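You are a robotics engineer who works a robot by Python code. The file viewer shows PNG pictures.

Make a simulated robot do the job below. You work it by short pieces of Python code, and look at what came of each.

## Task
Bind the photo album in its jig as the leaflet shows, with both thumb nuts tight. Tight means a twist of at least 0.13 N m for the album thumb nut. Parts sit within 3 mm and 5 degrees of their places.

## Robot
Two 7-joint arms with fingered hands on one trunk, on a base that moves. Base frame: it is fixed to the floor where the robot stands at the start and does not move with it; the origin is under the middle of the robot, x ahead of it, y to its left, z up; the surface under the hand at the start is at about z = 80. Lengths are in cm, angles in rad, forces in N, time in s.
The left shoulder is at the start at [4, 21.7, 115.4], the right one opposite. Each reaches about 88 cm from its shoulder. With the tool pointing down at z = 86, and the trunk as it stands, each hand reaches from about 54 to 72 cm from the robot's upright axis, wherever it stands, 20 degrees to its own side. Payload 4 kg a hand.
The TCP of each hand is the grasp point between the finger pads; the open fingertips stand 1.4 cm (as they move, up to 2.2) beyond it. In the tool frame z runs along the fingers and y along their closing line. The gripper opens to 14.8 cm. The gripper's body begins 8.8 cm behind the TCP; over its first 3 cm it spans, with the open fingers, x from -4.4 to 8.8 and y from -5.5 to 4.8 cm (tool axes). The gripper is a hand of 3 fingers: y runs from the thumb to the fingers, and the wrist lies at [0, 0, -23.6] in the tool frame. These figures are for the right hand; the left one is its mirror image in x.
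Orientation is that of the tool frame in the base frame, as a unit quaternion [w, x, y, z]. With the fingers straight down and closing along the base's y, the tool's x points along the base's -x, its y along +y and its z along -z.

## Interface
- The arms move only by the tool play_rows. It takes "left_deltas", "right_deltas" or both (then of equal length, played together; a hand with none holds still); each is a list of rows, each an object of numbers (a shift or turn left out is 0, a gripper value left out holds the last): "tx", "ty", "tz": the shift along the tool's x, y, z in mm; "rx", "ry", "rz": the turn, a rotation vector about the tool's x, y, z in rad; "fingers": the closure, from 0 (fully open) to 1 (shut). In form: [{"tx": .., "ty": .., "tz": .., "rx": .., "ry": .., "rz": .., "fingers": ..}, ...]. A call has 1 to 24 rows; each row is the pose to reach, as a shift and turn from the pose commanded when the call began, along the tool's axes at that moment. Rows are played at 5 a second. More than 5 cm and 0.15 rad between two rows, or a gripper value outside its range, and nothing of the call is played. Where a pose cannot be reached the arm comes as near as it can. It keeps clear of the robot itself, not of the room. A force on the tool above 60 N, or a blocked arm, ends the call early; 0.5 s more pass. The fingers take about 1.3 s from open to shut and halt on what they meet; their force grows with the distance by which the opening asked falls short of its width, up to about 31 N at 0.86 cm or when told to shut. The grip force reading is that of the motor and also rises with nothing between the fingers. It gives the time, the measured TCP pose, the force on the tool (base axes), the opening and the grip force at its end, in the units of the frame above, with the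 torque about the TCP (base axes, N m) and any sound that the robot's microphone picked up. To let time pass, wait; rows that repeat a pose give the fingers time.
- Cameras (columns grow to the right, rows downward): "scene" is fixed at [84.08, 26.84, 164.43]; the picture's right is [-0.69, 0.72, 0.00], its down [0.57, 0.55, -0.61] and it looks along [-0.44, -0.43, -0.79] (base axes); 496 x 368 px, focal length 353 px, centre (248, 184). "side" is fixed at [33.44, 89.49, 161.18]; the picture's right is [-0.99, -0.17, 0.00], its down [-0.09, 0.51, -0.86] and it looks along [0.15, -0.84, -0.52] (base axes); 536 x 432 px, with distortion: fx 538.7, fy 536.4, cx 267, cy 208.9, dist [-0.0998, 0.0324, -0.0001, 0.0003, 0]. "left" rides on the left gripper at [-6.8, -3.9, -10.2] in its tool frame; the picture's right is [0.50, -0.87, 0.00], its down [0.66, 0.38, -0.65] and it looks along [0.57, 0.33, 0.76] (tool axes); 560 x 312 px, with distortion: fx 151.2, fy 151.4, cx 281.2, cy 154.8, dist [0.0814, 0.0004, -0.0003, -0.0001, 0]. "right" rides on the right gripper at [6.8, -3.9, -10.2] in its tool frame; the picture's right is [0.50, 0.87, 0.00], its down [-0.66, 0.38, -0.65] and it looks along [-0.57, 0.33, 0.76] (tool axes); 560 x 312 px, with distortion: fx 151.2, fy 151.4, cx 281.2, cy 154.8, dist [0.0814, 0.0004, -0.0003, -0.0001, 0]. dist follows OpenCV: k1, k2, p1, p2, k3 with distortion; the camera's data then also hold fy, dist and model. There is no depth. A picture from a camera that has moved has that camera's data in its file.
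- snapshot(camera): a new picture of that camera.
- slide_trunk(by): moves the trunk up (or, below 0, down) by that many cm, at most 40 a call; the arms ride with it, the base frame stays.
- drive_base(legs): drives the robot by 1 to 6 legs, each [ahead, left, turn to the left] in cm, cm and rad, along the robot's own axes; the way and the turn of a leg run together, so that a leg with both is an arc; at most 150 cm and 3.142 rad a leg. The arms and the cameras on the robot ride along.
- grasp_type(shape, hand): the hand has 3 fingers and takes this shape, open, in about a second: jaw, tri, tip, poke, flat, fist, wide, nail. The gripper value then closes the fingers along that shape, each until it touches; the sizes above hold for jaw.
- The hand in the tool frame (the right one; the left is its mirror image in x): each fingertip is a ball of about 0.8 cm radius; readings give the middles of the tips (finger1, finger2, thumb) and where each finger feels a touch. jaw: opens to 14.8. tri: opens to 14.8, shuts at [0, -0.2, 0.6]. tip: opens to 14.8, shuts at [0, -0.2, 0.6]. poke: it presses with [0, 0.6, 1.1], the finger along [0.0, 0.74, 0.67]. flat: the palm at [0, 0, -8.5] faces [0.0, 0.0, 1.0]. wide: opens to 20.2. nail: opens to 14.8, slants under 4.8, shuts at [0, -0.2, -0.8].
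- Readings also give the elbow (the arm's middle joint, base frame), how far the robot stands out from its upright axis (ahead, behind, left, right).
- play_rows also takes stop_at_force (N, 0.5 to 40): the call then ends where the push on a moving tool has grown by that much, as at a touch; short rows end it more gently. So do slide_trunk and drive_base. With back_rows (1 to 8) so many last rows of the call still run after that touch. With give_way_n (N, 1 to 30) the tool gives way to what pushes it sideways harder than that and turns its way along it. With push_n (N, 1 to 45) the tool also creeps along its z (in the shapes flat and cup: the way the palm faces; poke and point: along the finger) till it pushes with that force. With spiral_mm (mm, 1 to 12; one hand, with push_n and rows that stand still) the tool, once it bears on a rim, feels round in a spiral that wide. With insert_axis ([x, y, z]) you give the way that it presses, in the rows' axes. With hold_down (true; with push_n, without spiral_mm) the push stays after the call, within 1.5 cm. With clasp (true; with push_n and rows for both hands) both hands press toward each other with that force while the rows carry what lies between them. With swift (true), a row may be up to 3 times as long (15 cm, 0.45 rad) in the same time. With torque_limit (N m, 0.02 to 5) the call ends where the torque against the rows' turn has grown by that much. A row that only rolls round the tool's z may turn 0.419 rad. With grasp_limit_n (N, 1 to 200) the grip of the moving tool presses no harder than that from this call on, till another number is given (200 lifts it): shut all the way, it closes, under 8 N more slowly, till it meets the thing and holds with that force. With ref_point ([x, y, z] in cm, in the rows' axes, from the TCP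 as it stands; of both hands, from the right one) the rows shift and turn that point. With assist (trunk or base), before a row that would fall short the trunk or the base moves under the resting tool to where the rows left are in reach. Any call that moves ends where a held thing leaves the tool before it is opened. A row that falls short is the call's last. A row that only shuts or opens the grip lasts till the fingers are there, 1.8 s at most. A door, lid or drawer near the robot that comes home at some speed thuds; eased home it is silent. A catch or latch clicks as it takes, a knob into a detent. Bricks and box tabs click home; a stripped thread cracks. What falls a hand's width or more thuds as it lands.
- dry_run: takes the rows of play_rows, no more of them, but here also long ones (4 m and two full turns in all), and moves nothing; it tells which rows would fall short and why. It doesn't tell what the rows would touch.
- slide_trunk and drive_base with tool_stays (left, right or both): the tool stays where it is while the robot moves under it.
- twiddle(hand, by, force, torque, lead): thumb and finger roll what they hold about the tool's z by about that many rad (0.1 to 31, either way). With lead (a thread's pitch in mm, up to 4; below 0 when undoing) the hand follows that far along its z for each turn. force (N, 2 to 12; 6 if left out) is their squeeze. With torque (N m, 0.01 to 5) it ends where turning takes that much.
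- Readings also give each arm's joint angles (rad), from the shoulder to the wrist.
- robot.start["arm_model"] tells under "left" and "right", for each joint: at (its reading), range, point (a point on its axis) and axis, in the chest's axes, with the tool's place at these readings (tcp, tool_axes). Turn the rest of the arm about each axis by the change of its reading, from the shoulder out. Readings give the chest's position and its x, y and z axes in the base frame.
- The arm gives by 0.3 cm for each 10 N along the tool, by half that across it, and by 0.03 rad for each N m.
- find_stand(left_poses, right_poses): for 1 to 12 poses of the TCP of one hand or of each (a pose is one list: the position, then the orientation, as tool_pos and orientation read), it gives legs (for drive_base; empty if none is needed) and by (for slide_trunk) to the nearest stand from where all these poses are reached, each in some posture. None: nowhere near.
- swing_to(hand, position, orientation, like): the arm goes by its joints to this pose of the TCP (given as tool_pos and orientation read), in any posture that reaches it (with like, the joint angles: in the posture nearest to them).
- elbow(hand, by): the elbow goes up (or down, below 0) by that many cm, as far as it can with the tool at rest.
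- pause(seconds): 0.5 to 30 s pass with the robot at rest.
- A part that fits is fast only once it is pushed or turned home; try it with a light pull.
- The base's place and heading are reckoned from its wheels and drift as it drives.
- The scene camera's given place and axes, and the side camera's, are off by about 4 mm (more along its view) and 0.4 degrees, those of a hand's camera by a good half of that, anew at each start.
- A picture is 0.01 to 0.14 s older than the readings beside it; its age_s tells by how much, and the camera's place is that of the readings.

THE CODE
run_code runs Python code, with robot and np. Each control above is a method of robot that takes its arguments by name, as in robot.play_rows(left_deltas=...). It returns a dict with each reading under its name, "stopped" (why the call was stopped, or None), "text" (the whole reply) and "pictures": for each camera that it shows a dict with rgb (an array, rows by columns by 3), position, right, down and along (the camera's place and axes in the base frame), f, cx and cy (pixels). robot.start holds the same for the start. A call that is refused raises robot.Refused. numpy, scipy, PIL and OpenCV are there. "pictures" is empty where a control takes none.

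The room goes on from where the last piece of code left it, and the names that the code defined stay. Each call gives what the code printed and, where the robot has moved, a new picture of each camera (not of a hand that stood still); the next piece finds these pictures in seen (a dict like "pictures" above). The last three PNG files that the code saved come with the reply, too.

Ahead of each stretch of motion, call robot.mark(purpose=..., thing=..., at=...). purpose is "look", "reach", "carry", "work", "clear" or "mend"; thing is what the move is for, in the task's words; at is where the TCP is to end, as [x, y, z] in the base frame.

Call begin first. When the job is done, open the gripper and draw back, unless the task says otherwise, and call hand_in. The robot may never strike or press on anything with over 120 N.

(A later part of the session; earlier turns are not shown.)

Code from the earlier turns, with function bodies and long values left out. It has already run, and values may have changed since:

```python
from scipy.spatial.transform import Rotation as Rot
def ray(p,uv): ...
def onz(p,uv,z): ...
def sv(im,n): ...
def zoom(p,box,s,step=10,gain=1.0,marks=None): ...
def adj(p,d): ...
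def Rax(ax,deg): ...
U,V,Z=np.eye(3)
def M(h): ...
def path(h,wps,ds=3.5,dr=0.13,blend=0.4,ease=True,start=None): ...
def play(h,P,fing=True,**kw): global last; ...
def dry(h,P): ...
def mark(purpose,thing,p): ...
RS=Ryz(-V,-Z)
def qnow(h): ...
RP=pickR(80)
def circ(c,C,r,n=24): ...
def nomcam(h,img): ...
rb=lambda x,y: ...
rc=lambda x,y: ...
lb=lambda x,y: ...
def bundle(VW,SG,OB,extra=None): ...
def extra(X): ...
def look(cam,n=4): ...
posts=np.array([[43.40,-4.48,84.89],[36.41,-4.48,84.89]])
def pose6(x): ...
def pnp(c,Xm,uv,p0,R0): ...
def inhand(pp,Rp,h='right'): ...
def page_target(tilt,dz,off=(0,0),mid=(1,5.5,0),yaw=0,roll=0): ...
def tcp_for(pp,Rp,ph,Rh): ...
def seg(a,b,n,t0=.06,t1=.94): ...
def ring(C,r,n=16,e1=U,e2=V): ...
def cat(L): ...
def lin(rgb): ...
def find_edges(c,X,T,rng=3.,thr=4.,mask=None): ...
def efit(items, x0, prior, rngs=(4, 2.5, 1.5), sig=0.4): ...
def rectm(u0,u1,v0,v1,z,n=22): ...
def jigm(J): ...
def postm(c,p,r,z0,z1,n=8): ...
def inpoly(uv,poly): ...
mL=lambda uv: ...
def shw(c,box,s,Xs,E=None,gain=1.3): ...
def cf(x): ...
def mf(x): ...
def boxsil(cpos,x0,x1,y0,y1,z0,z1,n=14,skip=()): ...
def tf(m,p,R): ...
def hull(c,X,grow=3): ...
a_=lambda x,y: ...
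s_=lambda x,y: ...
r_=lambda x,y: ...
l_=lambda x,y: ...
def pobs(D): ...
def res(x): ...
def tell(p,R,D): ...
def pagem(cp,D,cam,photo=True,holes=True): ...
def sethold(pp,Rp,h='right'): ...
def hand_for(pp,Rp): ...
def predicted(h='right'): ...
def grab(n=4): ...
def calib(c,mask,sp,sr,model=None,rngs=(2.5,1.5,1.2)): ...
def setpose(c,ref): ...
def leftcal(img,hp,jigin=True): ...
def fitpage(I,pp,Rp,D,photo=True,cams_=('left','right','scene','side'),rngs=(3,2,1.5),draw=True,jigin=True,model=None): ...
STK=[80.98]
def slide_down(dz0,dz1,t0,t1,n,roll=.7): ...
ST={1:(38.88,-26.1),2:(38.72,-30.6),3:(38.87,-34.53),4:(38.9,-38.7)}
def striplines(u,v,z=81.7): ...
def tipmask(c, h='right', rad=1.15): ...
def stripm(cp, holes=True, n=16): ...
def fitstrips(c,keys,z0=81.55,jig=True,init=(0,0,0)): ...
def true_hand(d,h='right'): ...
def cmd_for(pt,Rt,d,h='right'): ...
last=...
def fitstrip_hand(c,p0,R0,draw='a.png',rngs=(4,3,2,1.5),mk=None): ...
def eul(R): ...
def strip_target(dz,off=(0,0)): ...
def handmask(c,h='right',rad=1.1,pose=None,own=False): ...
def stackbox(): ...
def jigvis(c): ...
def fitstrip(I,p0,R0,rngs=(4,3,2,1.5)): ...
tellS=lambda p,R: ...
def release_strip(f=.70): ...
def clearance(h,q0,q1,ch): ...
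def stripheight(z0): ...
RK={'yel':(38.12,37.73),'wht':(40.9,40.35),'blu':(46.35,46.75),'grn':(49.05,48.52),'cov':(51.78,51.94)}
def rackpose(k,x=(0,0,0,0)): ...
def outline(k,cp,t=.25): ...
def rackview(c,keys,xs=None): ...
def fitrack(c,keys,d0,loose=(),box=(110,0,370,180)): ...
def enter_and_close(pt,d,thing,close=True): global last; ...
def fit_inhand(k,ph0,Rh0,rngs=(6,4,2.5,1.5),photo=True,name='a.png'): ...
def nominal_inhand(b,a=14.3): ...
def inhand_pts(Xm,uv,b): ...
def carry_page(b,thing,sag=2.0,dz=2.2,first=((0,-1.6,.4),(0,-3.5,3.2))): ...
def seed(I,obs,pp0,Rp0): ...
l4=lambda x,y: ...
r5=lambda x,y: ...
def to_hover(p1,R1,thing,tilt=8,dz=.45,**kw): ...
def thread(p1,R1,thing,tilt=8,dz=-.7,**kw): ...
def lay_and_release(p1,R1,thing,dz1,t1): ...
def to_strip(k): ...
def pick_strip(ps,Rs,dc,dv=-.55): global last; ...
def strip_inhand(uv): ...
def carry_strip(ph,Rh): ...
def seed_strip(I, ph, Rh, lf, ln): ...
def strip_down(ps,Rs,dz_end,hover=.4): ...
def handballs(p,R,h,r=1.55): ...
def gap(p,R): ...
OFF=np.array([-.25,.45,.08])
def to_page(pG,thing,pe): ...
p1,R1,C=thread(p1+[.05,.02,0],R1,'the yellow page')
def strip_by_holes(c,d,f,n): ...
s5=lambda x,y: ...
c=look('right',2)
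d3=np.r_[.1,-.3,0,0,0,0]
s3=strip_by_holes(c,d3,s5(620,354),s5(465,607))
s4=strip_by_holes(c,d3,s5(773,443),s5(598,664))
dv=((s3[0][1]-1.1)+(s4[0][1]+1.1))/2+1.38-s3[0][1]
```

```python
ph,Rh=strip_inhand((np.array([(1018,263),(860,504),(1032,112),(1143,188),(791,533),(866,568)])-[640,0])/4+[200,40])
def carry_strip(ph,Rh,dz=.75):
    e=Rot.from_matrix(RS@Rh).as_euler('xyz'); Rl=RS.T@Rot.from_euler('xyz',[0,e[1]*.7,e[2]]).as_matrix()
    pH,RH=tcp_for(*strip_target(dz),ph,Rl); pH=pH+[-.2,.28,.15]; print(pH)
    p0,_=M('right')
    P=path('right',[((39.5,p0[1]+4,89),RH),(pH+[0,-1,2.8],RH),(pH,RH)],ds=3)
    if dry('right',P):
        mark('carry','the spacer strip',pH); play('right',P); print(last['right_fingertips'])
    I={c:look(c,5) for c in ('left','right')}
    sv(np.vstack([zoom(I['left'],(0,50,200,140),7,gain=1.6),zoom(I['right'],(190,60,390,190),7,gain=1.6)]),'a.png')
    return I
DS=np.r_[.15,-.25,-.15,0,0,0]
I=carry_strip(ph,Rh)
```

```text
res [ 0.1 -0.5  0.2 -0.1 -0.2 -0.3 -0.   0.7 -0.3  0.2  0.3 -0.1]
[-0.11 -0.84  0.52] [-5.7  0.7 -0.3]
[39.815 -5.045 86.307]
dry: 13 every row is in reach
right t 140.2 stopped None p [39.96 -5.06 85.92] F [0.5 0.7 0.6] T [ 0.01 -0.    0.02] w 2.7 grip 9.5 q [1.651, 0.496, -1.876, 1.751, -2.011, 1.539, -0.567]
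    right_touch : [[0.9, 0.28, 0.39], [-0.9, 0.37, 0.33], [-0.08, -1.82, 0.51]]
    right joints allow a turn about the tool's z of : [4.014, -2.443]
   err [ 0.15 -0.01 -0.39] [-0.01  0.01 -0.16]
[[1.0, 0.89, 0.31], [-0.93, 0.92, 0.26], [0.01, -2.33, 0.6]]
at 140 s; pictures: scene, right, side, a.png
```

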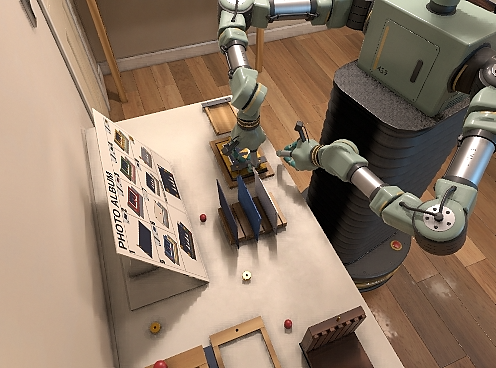

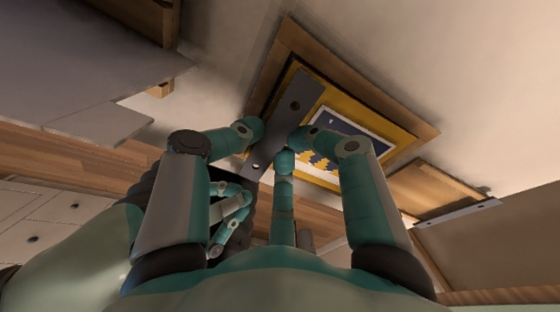

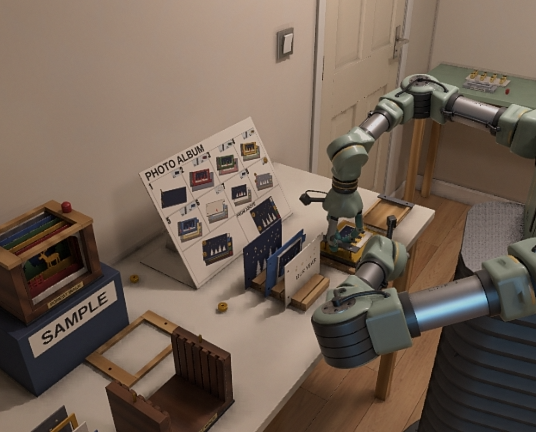

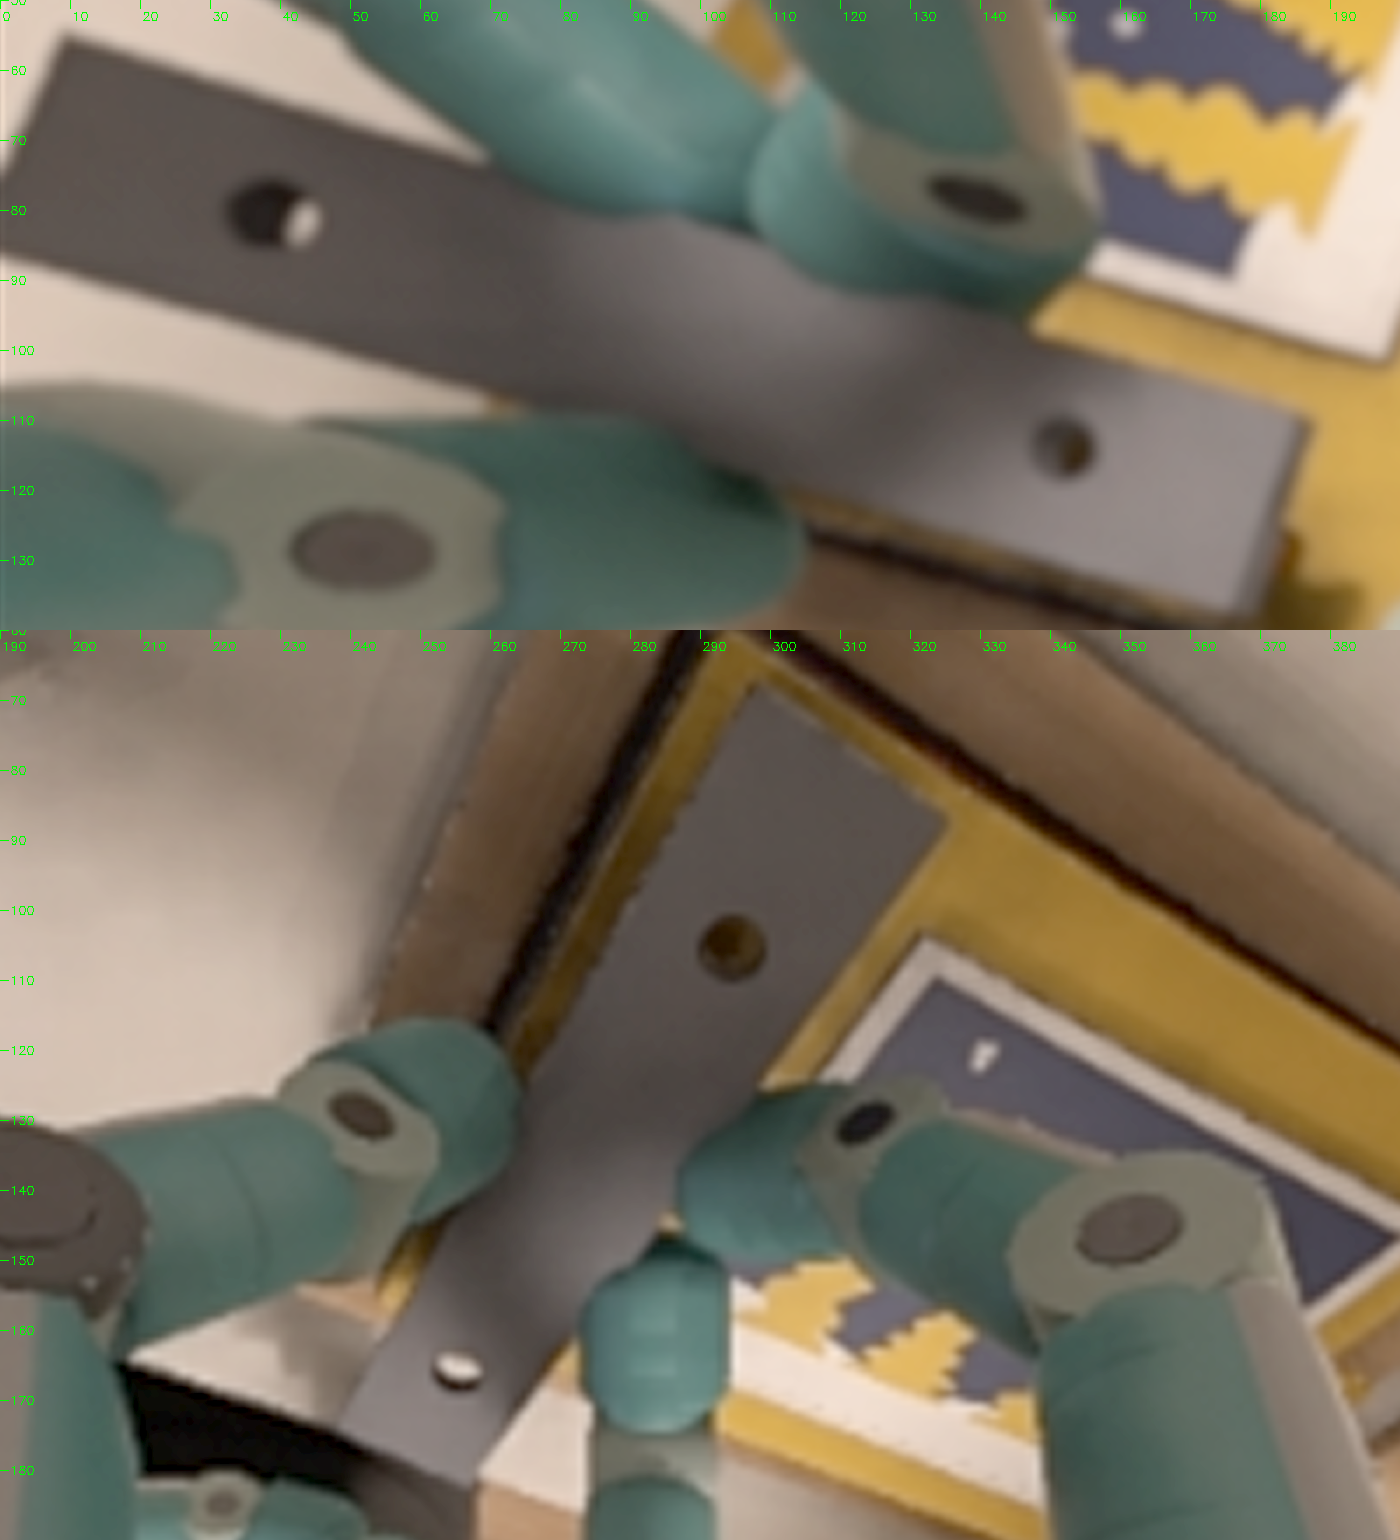

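```python
l7=lambda x,y:(x/7,50+y/7)
psA,RsA,d=seed_strip(I,ph,Rh,l7(273,215),l7(1064,448))
DS_=DS; DS=d; psB,RsB,x=fitstrip(I,psA,RsA,rngs=(1.5,1.3)); DS=DS_
```

```text
right only [ 0.14 -0.26 -0.27] [-0.15 -0.11  0.02]
pred [[0.12, -0.02, 0.23], [0.1, -0.02, 0.25]] [-5.9  0.1 -0.1]
[ 0.1 -0.1  0.1  0.3]
pred [[0.28, -0.03, 0.4], [0.25, -0.08, 0.43]] [-5.9  0.3  0.2]
fit 238 0.17 0.87 dL [-0.01  0.07  0.01] dR [ 0.32 -0.24 -0.29] [-0.23  0.53 -0.02] tipsL [[57.8, 87.1], [162.4, 118.7]]
holes - tips [[0.24, 0.03, 0.44], [0.21, 0.01, 0.48]] [-5.7  0.3  0. ] sd [0.02 0.01 0.03]
at 140 s; pictures: a.png
```

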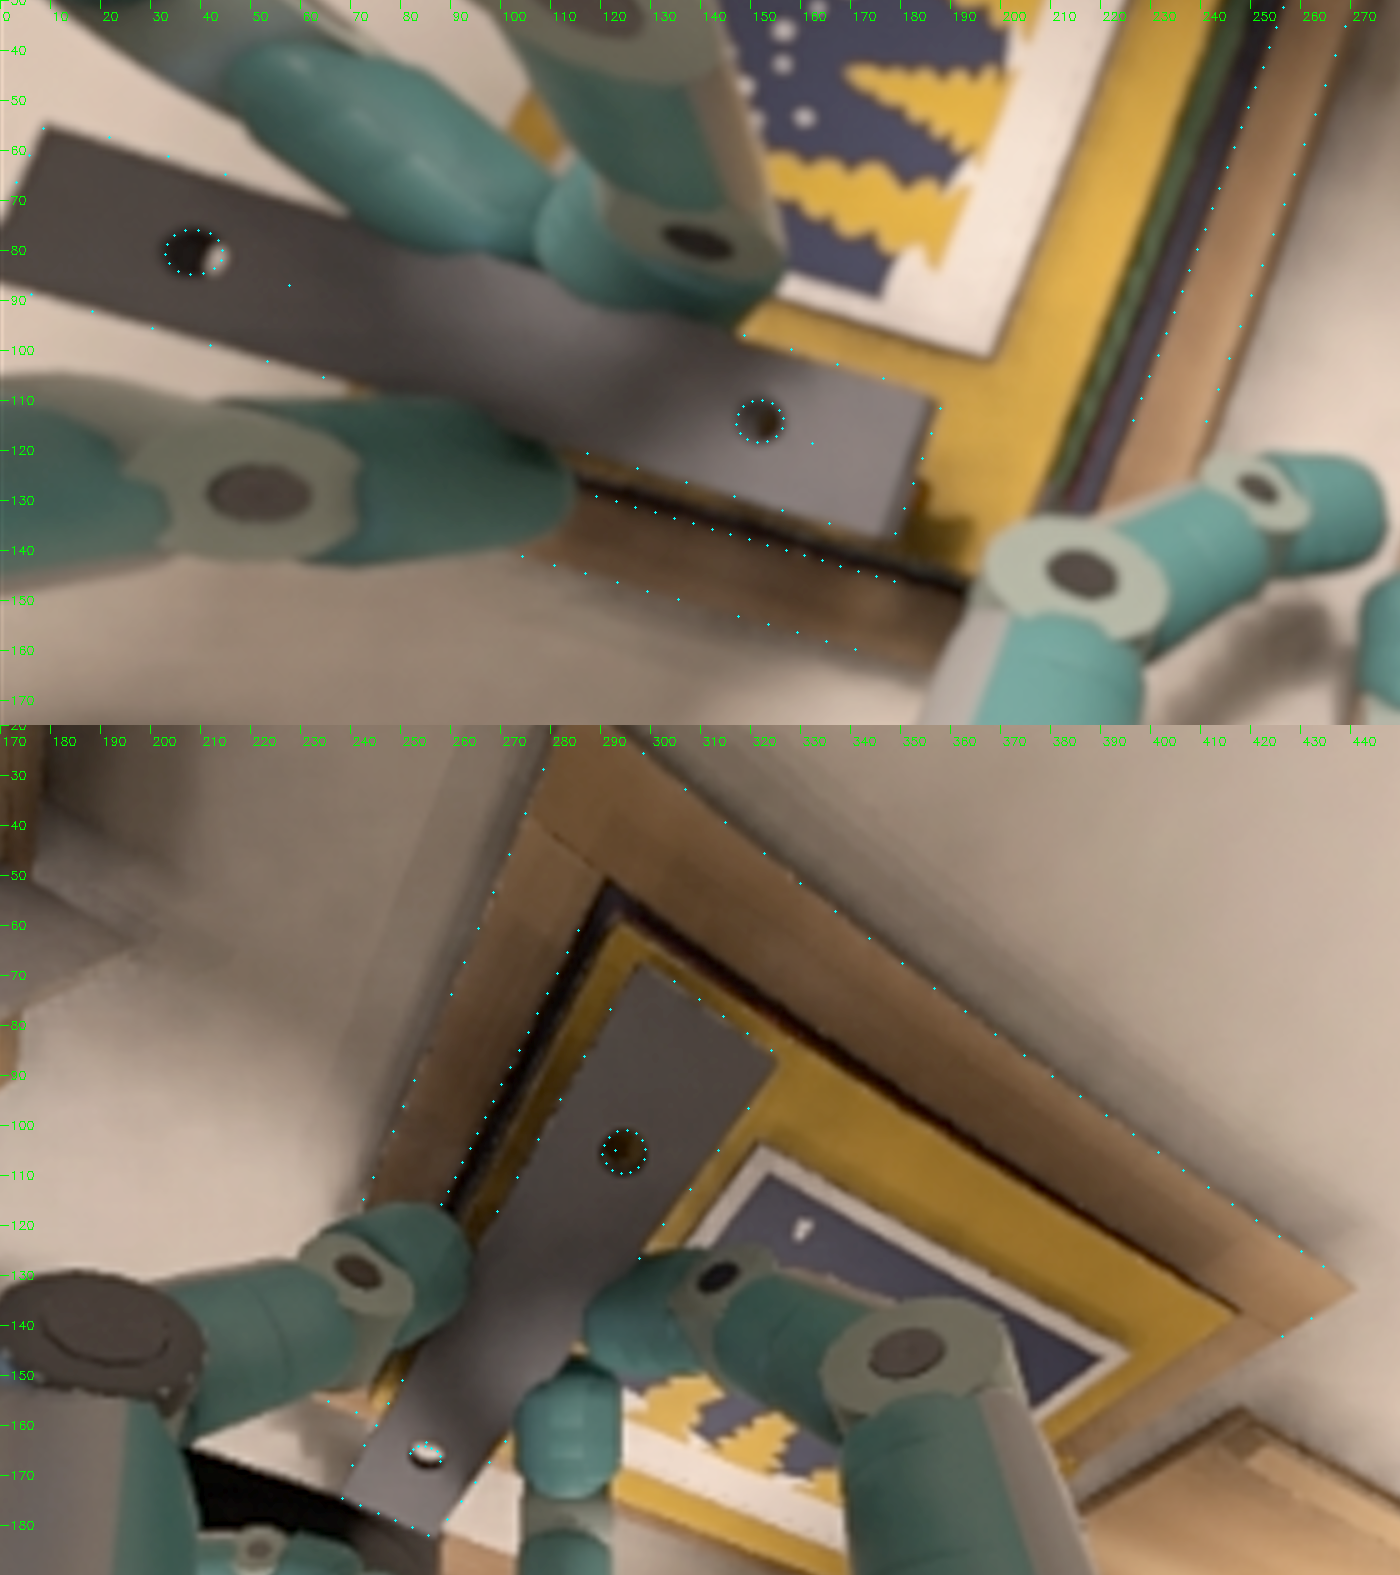

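```python
ps=posts.mean(0)+[.22,0,.46]; Rs=Rot.from_euler('xyz',[-5.7,0.3,0],degrees=True).as_matrix()
r=strip_down(ps,Rs,-1.4); print(last['right_fingertips'])
```

```text
right t 142.4 stopped None p [39.86 -4.9  84.08] F [ 0.8 -0.5 -0.3] T [0.01 0.02 0.  ] w 2.69 grip 10.4 q [1.618, 0.489, -1.888, 1.749, -2.042, 1.515, -0.543]
    right_touch : [[1.01, 0.34, 0.3], [-0.95, 0.35, 0.34], [0.05, -1.83, 0.5]]
    right joints allow a turn about the tool's z of : [4.014, -2.443]
   err [0.12 0.15 0.02] [-0.17  0.03 -0.11]
[[1.0, 0.89, 0.31], [-0.93, 0.92, 0.26], [0.01, -2.33, 0.6]]
at 142 s; pictures: scene, right, side, a.png
```

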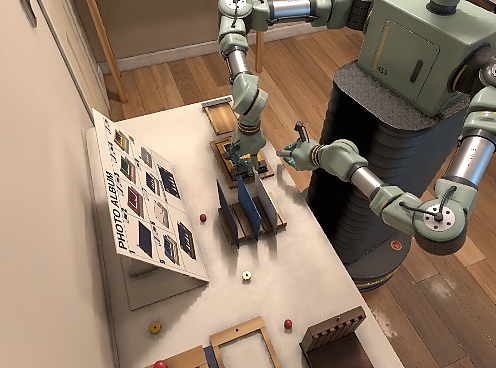

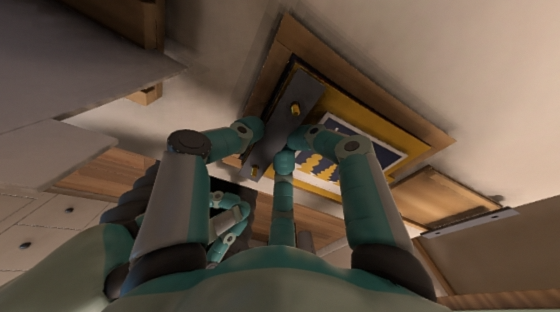

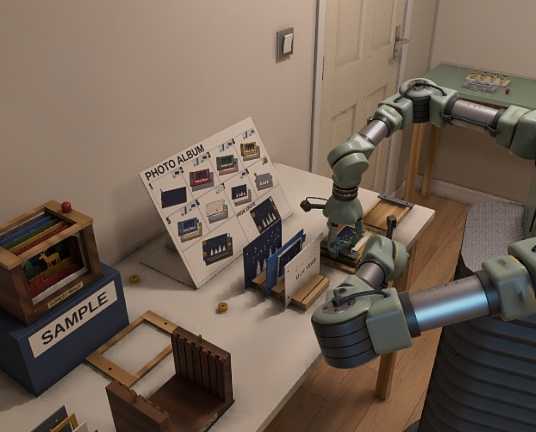

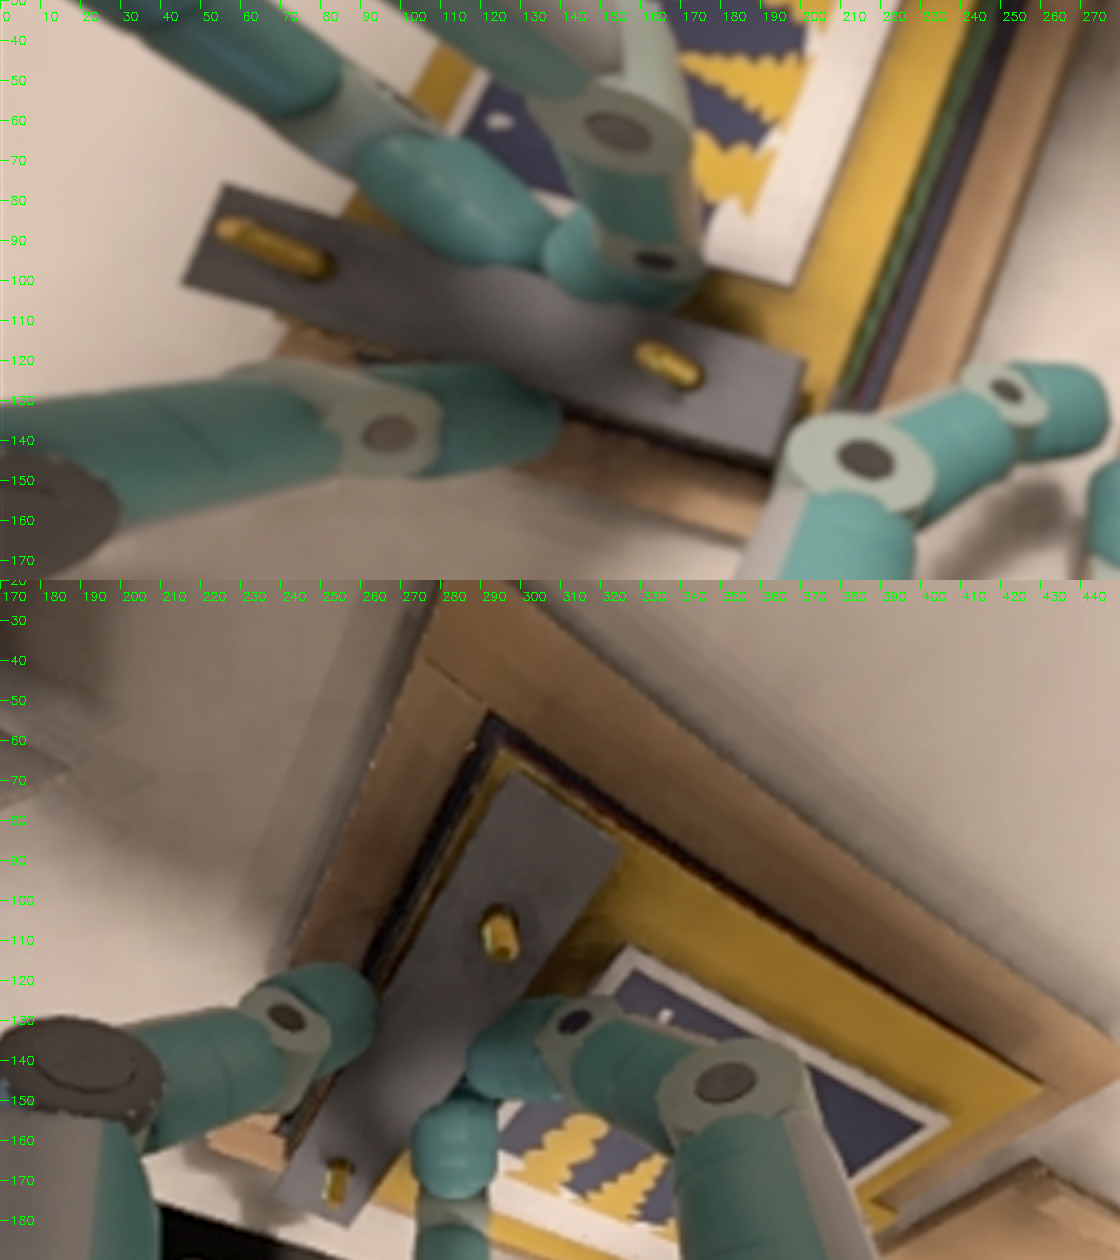

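```python
import inspect
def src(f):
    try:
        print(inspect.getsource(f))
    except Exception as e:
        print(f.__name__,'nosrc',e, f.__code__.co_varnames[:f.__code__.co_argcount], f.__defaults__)
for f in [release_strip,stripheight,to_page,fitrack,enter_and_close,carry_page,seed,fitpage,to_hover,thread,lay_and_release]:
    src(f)
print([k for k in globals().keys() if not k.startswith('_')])
```

```text
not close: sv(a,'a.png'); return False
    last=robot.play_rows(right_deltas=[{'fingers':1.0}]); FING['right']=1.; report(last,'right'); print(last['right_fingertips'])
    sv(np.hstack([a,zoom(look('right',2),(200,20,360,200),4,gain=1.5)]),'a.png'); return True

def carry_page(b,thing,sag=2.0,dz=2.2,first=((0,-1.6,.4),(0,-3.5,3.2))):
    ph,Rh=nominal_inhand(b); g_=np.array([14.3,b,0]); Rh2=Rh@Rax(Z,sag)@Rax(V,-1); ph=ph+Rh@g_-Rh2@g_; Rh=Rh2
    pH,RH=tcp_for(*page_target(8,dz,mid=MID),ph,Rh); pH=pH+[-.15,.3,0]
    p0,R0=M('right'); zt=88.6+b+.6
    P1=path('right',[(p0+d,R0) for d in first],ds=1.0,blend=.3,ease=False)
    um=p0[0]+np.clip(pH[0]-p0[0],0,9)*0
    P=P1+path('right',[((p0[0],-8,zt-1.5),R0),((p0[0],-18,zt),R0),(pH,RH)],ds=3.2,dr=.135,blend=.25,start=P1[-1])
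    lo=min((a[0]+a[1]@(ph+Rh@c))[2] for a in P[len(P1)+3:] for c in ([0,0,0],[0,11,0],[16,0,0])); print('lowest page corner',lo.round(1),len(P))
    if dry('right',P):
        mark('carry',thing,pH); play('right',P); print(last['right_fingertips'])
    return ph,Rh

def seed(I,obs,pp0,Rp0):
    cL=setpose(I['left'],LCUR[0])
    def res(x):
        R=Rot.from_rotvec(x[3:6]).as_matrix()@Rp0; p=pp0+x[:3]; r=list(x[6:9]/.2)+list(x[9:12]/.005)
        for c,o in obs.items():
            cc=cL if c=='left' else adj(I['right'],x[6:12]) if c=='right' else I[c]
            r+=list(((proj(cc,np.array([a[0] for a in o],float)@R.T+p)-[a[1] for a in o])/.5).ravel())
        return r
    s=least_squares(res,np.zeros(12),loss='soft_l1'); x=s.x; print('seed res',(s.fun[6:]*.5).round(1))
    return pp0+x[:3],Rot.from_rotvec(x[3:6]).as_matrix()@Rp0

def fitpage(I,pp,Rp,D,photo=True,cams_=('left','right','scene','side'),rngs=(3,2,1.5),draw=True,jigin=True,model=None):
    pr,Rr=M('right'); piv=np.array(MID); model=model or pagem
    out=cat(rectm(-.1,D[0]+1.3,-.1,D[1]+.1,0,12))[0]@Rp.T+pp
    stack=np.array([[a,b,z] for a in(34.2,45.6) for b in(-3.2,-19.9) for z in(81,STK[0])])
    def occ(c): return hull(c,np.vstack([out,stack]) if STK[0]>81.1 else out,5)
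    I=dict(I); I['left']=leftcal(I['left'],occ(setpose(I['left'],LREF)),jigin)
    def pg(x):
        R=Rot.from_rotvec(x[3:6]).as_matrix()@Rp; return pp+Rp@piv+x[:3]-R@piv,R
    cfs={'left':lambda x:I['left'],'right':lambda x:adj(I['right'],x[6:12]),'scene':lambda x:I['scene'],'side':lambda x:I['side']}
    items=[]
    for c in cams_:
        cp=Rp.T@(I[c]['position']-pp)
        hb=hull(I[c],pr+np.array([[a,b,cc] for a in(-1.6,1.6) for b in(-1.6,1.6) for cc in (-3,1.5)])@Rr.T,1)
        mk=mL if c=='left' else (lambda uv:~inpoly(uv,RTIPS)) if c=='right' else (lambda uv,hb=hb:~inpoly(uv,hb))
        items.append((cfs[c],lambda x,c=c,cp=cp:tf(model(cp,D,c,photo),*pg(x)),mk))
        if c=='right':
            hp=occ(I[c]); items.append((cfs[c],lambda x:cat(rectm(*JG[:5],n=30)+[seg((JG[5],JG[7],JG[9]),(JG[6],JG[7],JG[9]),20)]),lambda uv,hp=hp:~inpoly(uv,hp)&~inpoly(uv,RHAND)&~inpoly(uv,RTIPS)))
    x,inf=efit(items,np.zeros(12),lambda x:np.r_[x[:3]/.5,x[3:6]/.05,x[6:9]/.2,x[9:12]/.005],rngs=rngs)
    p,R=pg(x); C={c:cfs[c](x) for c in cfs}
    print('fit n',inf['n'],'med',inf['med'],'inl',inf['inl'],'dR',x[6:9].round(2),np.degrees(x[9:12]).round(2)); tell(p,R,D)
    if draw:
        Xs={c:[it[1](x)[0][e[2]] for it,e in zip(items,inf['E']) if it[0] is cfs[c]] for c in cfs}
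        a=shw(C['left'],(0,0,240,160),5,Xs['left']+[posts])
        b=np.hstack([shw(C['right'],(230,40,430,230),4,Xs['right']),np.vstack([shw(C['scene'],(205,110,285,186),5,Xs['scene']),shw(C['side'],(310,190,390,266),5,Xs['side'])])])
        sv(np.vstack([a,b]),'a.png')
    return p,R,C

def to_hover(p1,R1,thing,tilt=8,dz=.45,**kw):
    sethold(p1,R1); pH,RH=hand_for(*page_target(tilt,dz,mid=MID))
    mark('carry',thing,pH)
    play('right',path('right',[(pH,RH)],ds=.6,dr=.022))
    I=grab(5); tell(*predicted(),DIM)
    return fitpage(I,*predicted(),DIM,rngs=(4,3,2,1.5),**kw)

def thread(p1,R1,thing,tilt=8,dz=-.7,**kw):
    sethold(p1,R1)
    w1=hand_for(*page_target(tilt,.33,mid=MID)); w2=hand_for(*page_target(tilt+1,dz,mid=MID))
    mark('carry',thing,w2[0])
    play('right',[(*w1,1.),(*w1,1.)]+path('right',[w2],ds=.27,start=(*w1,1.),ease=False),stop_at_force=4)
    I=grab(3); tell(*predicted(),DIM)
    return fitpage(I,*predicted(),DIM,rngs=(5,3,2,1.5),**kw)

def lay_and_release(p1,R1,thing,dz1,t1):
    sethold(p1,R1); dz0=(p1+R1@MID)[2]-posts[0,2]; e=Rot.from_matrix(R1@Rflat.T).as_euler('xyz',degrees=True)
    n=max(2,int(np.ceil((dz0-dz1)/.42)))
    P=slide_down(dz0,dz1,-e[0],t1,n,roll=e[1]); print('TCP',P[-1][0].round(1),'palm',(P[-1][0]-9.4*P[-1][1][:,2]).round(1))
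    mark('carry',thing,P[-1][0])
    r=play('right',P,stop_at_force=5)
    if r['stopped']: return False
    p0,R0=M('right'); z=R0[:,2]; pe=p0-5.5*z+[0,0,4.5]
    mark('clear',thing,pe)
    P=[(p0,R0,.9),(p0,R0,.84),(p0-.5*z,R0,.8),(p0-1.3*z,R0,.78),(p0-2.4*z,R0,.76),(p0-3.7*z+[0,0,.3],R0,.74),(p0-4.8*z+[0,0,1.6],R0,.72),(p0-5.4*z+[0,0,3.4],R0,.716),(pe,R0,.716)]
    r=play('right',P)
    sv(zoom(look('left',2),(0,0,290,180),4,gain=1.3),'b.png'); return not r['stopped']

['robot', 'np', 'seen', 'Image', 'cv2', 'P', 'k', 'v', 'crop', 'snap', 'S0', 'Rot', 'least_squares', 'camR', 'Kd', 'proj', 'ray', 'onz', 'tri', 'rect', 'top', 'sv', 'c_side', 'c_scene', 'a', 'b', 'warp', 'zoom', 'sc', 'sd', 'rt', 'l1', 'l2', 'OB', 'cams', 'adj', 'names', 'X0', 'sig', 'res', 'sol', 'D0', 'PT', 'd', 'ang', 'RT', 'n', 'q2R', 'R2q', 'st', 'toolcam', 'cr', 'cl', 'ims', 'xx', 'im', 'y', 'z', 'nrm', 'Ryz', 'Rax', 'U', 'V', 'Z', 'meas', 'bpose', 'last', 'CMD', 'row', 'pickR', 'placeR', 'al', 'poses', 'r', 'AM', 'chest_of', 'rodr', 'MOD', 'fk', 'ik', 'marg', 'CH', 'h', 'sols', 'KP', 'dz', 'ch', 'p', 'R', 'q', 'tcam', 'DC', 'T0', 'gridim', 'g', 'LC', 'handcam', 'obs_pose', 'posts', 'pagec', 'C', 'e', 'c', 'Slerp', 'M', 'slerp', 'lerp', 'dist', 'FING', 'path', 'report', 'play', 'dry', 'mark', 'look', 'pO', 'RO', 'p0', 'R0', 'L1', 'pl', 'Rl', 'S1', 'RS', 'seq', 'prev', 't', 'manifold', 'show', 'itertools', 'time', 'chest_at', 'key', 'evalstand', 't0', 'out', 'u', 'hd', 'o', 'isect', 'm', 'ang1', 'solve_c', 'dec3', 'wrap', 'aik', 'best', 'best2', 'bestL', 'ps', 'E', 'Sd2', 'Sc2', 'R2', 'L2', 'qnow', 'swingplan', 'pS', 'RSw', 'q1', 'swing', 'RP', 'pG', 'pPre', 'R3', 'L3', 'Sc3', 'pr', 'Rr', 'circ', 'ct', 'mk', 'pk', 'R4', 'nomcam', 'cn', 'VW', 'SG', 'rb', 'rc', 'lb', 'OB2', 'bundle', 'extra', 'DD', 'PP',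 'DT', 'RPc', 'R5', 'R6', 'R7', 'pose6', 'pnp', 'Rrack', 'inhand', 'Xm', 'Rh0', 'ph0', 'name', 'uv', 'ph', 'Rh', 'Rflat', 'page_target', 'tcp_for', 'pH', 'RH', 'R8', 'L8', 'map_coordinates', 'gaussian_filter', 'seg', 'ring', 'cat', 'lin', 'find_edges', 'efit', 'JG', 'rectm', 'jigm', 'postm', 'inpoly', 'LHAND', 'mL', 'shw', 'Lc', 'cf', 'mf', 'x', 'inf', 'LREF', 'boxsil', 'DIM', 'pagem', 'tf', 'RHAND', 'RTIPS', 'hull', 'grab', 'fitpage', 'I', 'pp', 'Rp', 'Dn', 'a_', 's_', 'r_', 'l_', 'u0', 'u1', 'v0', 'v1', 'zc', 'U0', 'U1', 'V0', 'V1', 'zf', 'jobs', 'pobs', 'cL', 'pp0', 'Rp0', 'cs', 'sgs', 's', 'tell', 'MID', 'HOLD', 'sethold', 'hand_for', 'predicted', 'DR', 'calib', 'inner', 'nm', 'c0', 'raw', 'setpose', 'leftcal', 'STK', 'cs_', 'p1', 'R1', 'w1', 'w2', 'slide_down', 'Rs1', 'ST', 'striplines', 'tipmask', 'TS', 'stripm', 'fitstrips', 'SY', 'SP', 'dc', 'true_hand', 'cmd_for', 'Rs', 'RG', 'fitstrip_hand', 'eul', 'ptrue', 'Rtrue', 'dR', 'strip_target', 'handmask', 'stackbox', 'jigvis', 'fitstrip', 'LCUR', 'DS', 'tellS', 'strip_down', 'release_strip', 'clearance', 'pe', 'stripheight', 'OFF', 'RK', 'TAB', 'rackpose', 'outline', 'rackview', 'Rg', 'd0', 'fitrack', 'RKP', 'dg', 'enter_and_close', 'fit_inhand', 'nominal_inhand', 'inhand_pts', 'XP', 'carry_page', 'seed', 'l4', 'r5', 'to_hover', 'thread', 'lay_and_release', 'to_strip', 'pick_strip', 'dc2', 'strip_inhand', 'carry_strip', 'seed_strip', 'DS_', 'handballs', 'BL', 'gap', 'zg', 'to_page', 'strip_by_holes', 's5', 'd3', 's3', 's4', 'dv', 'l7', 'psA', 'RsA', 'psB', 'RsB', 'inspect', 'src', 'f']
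at 142 s; pictures: none, as the robot has not moved
```

```python
r=release_strip(.72)
STK[0]=82.85
stripheight(82.67)
del RK['yel']; ST.pop(3,None)
sv(np.hstack([zoom(look('left',3),(0,0,290,180),4,gain=1.3)]),'a.png')
sv(np.hstack([zoom(look('scene',3),(190,100,330,220),5),zoom(look('side',3),(270,170,410,290),5)]),'b.png')
```

```text
right t 145.0 stopped None p [ 41.44 -12.27  93.32] F [0.3 0.1 0. ] T [-0.01  0.    0.02] w 2.94 grip 0.1 q [1.819, 0.677, -1.883, 1.82, -1.93, 1.641, -0.75]
    right joints allow a turn about the tool's z of : [4.363, -2.269]
   err [ 0.08 -0.37  0.24] [0. 0. 0.]
left cal [0.02 0.06 0.03] [ 0.01 -0.01  0.02] 52 0.05 tips [[57.4, 87.4], [162.2, 119.0]]
strip at [39.9  -4.44 82.65] [-0.2 -0.1  0.3] 35 0.08
at 145 s; pictures: scene, right, side, a.png, b.png
```

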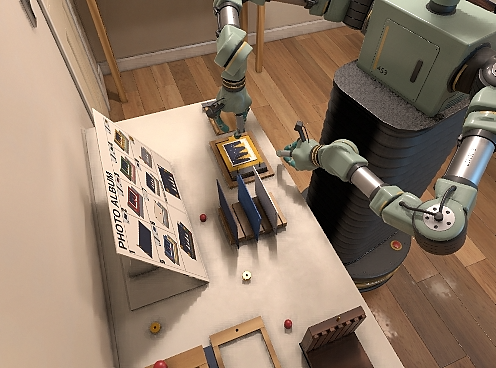

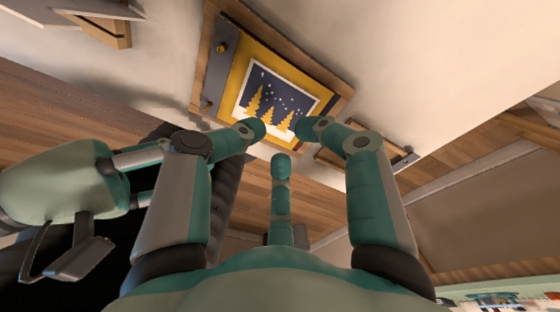

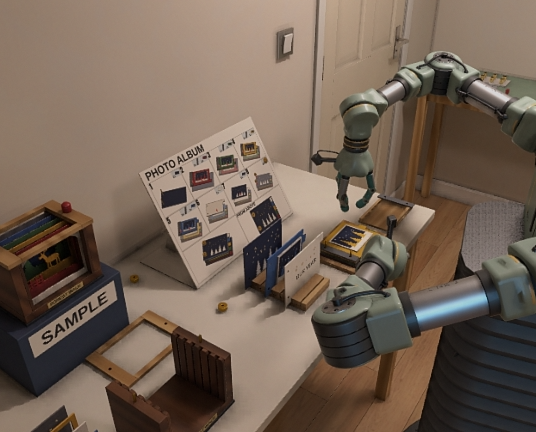

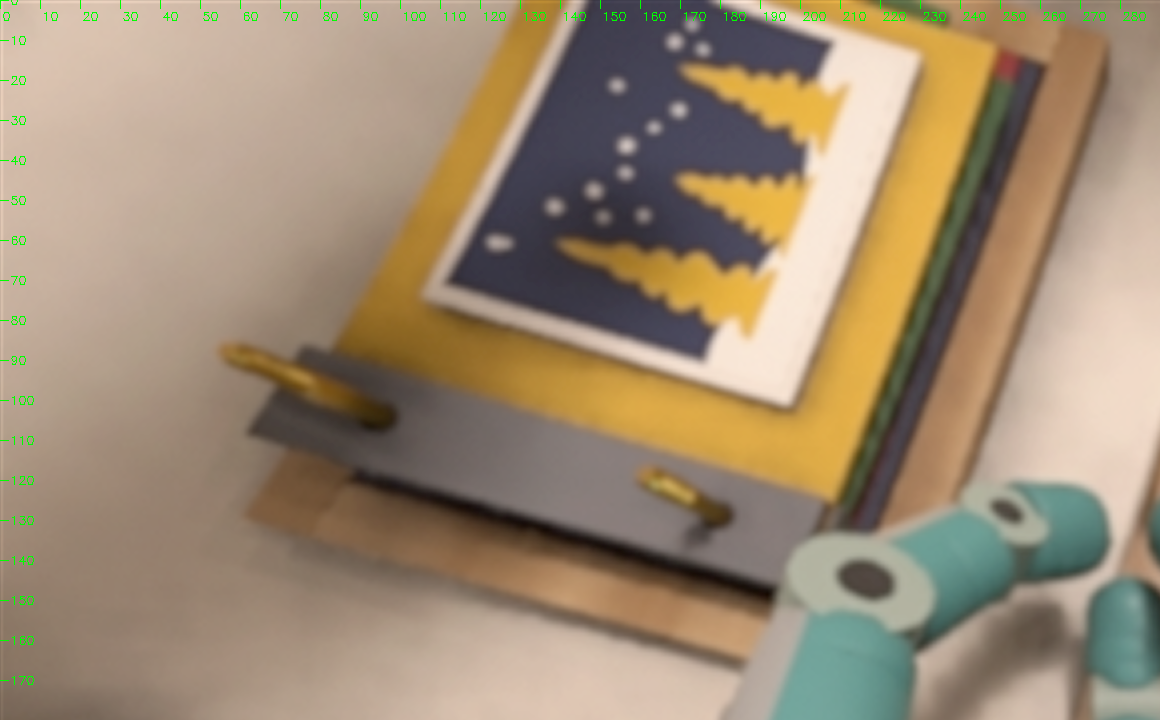

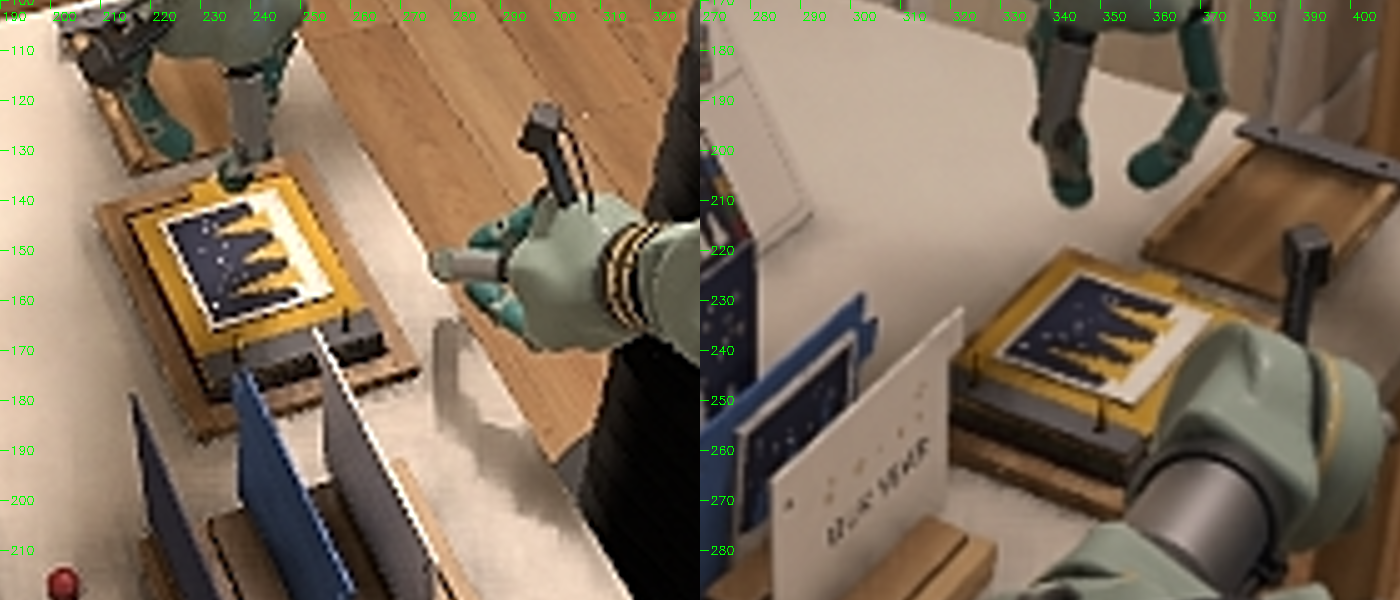

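```python
print(RP.round(2),OFF)
RK['blu']=(46.25,45.87); RK['wht']=(40.9,41.1)
ok=to_page([46.47,3.2,86.3],'the blue page',[45,-11,91.5])
if ok: RKP,dg=fitrack(look('right',6),list(RK),np.r_[.16,-.4,-.15,np.radians([0,-.2,-.25])],loose=('wht','blu'))
```

```text
[[-0.    1.    0.  ]
 [ 0.17  0.    0.98]
 [ 0.98  0.   -0.17]] [-0.25  0.45  0.08]
{'rack': np.float64(6.1), 'jig': np.float64(3.0), 'posts': np.float64(6.3), 'strips': np.float64(6.1), 'table': np.float64(5.9), 'leaf': np.float64(5.4), 'lhand': np.float64(6.7)}
right t 150.4 stopped None p [ 45.16 -10.86  91.62] F [-0.1  0.6 -0.8] T [ 0.    0.01 -0.03] w 2.89 grip 0.0 q [1.482, 0.958, -2.119, 1.456, -2.527, -1.052, -0.386]
dry: 10 every row is in reach
dry: 9 every row is in reach
right t 155.6 stopped None p [46.07  0.18 86.83] F [-0.6  0.6 -0.3] T [-0.01  0.03  0.01] w 1.67 grip 0.1 q [1.342, 0.707, -2.032, 1.349, -2.475, -0.881, -0.529]
    right joints allow a turn about the tool's z of : [3.665, -2.618]
   err [-0.15  0.08 -0.18] [ 0.06  0.08 -0.04]
[[1.39, 0.76, 0.61], [-1.36, 0.82, 0.59], [0.01, -1.61, 0.62]]
89 0.19 0.91 cam [ 0.19 -0.52 -0.16] [ 0.35  0.2  -0.21]
wht [-0.09  0.13 -0.05 -0.  ] edge at b=5.2, 7.6: [41.01  3.02 85.94] [41.1   3.02 88.33]
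blu [ 0.03 -0.16 -0.02 -0.  ] edge at b=5.2, 7.6: [46.    3.05 85.93] [45.88  3.05 88.33]
cov [-0.18  0.02  0.02 -0.01] edge at b=5.2, 7.6: [51.68  3.09 85.94] [51.76  3.09 88.34]
true TCP [46.26 -0.3  86.71] [0.7 0.6 0.1]
at 156 s; pictures: scene, right, side, a.png
```

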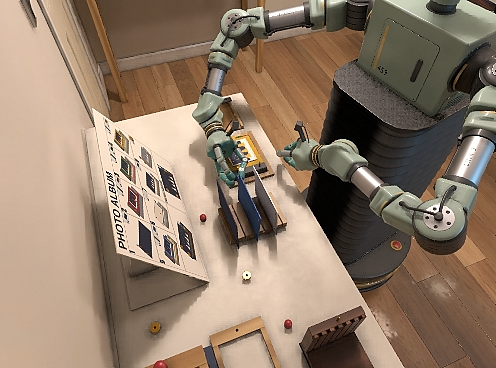

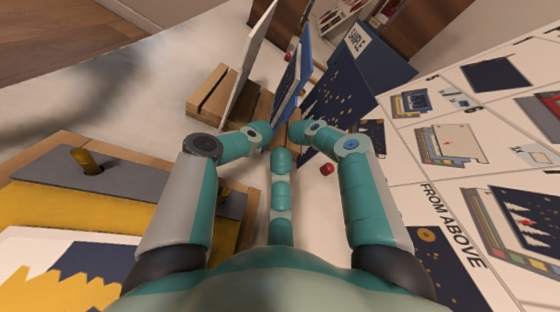

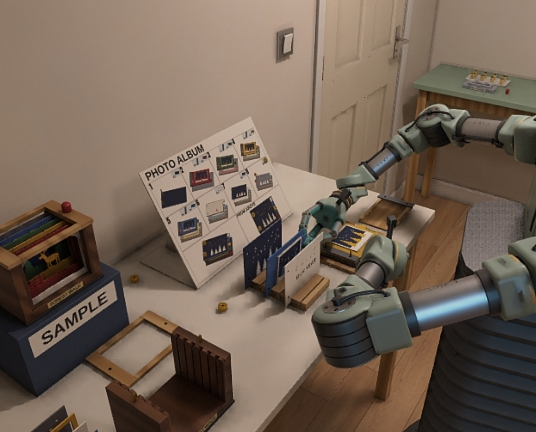

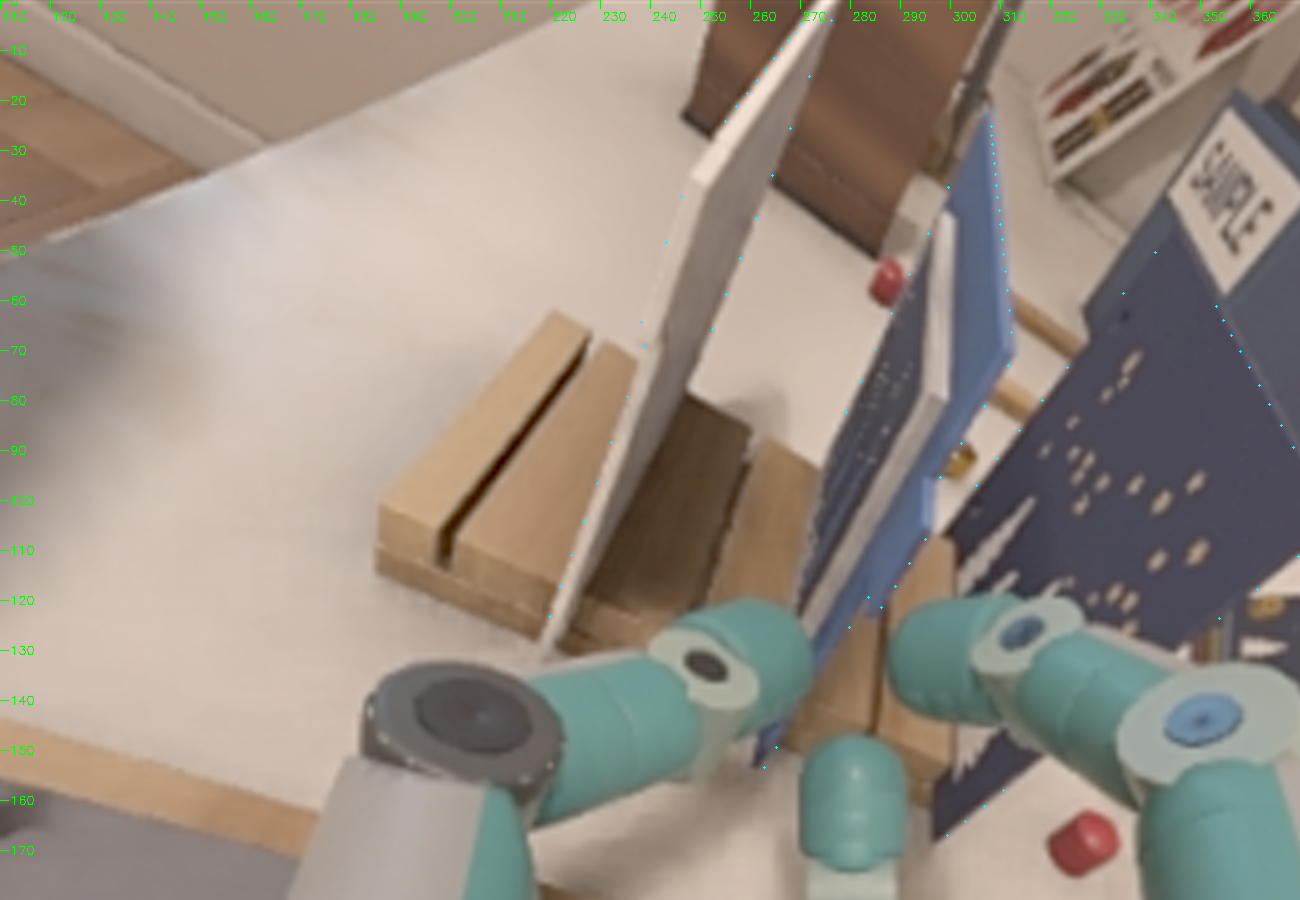

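```python
cR=look('right',6)
RKP,dg=fitrack(cR,['blu','cov'],np.r_[.16,-.4,-.15,np.radians([0,-.2,-.25])],loose=('blu',))
ca=adj(cR,dg)
# white sheet corners
for uv in [(248.5,36),(239.5,69.5),(219.5,130.5)]:
    d_=ray(ca,np.array(uv,float)); 
    print(uv,[ (ca['position']+d_*(u_-ca['position'][0])/d_[0]).round(2) for u_ in (40.8,41.1)])
sv(np.hstack([shw(ca,(200,0,370,180),6,[tf(outline(k,RKP[k][1].T@(ca['position']-RKP[k][0])),*RKP[k])[0] for k in RKP],gain=1.6)]),'b.png')
```

```text
59 0.18 0.9 cam [ 0.11 -0.73 -0.16] [ 0.35  0.   -0.11]
blu [ 0.01 -0.23 -0.06  0.  ] edge at b=5.2, 7.6: [45.98  3.01 85.93] [45.85  3.01 88.33]
cov [-0.14  0.03  0.02 -0.  ] edge at b=5.2, 7.6: [51.76  3.09 85.94] [51.83  3.09 88.34]
true TCP [46.2  -0.5  86.72] [0.6 0.4 0.2]
(248.5, 36) [array([40.8 ,  3.98, 90.87]), array([41.1 ,  1.42, 91.68])]
(239.5, 69.5) [array([40.8 ,  4.38, 88.25]), array([41.1 ,  1.74, 89.55])]
(219.5, 130.5) [array([40.8 ,  3.51, 81.19]), array([41.1 ,  1.05, 83.84])]
at 156 s; pictures: a.png, b.png
```

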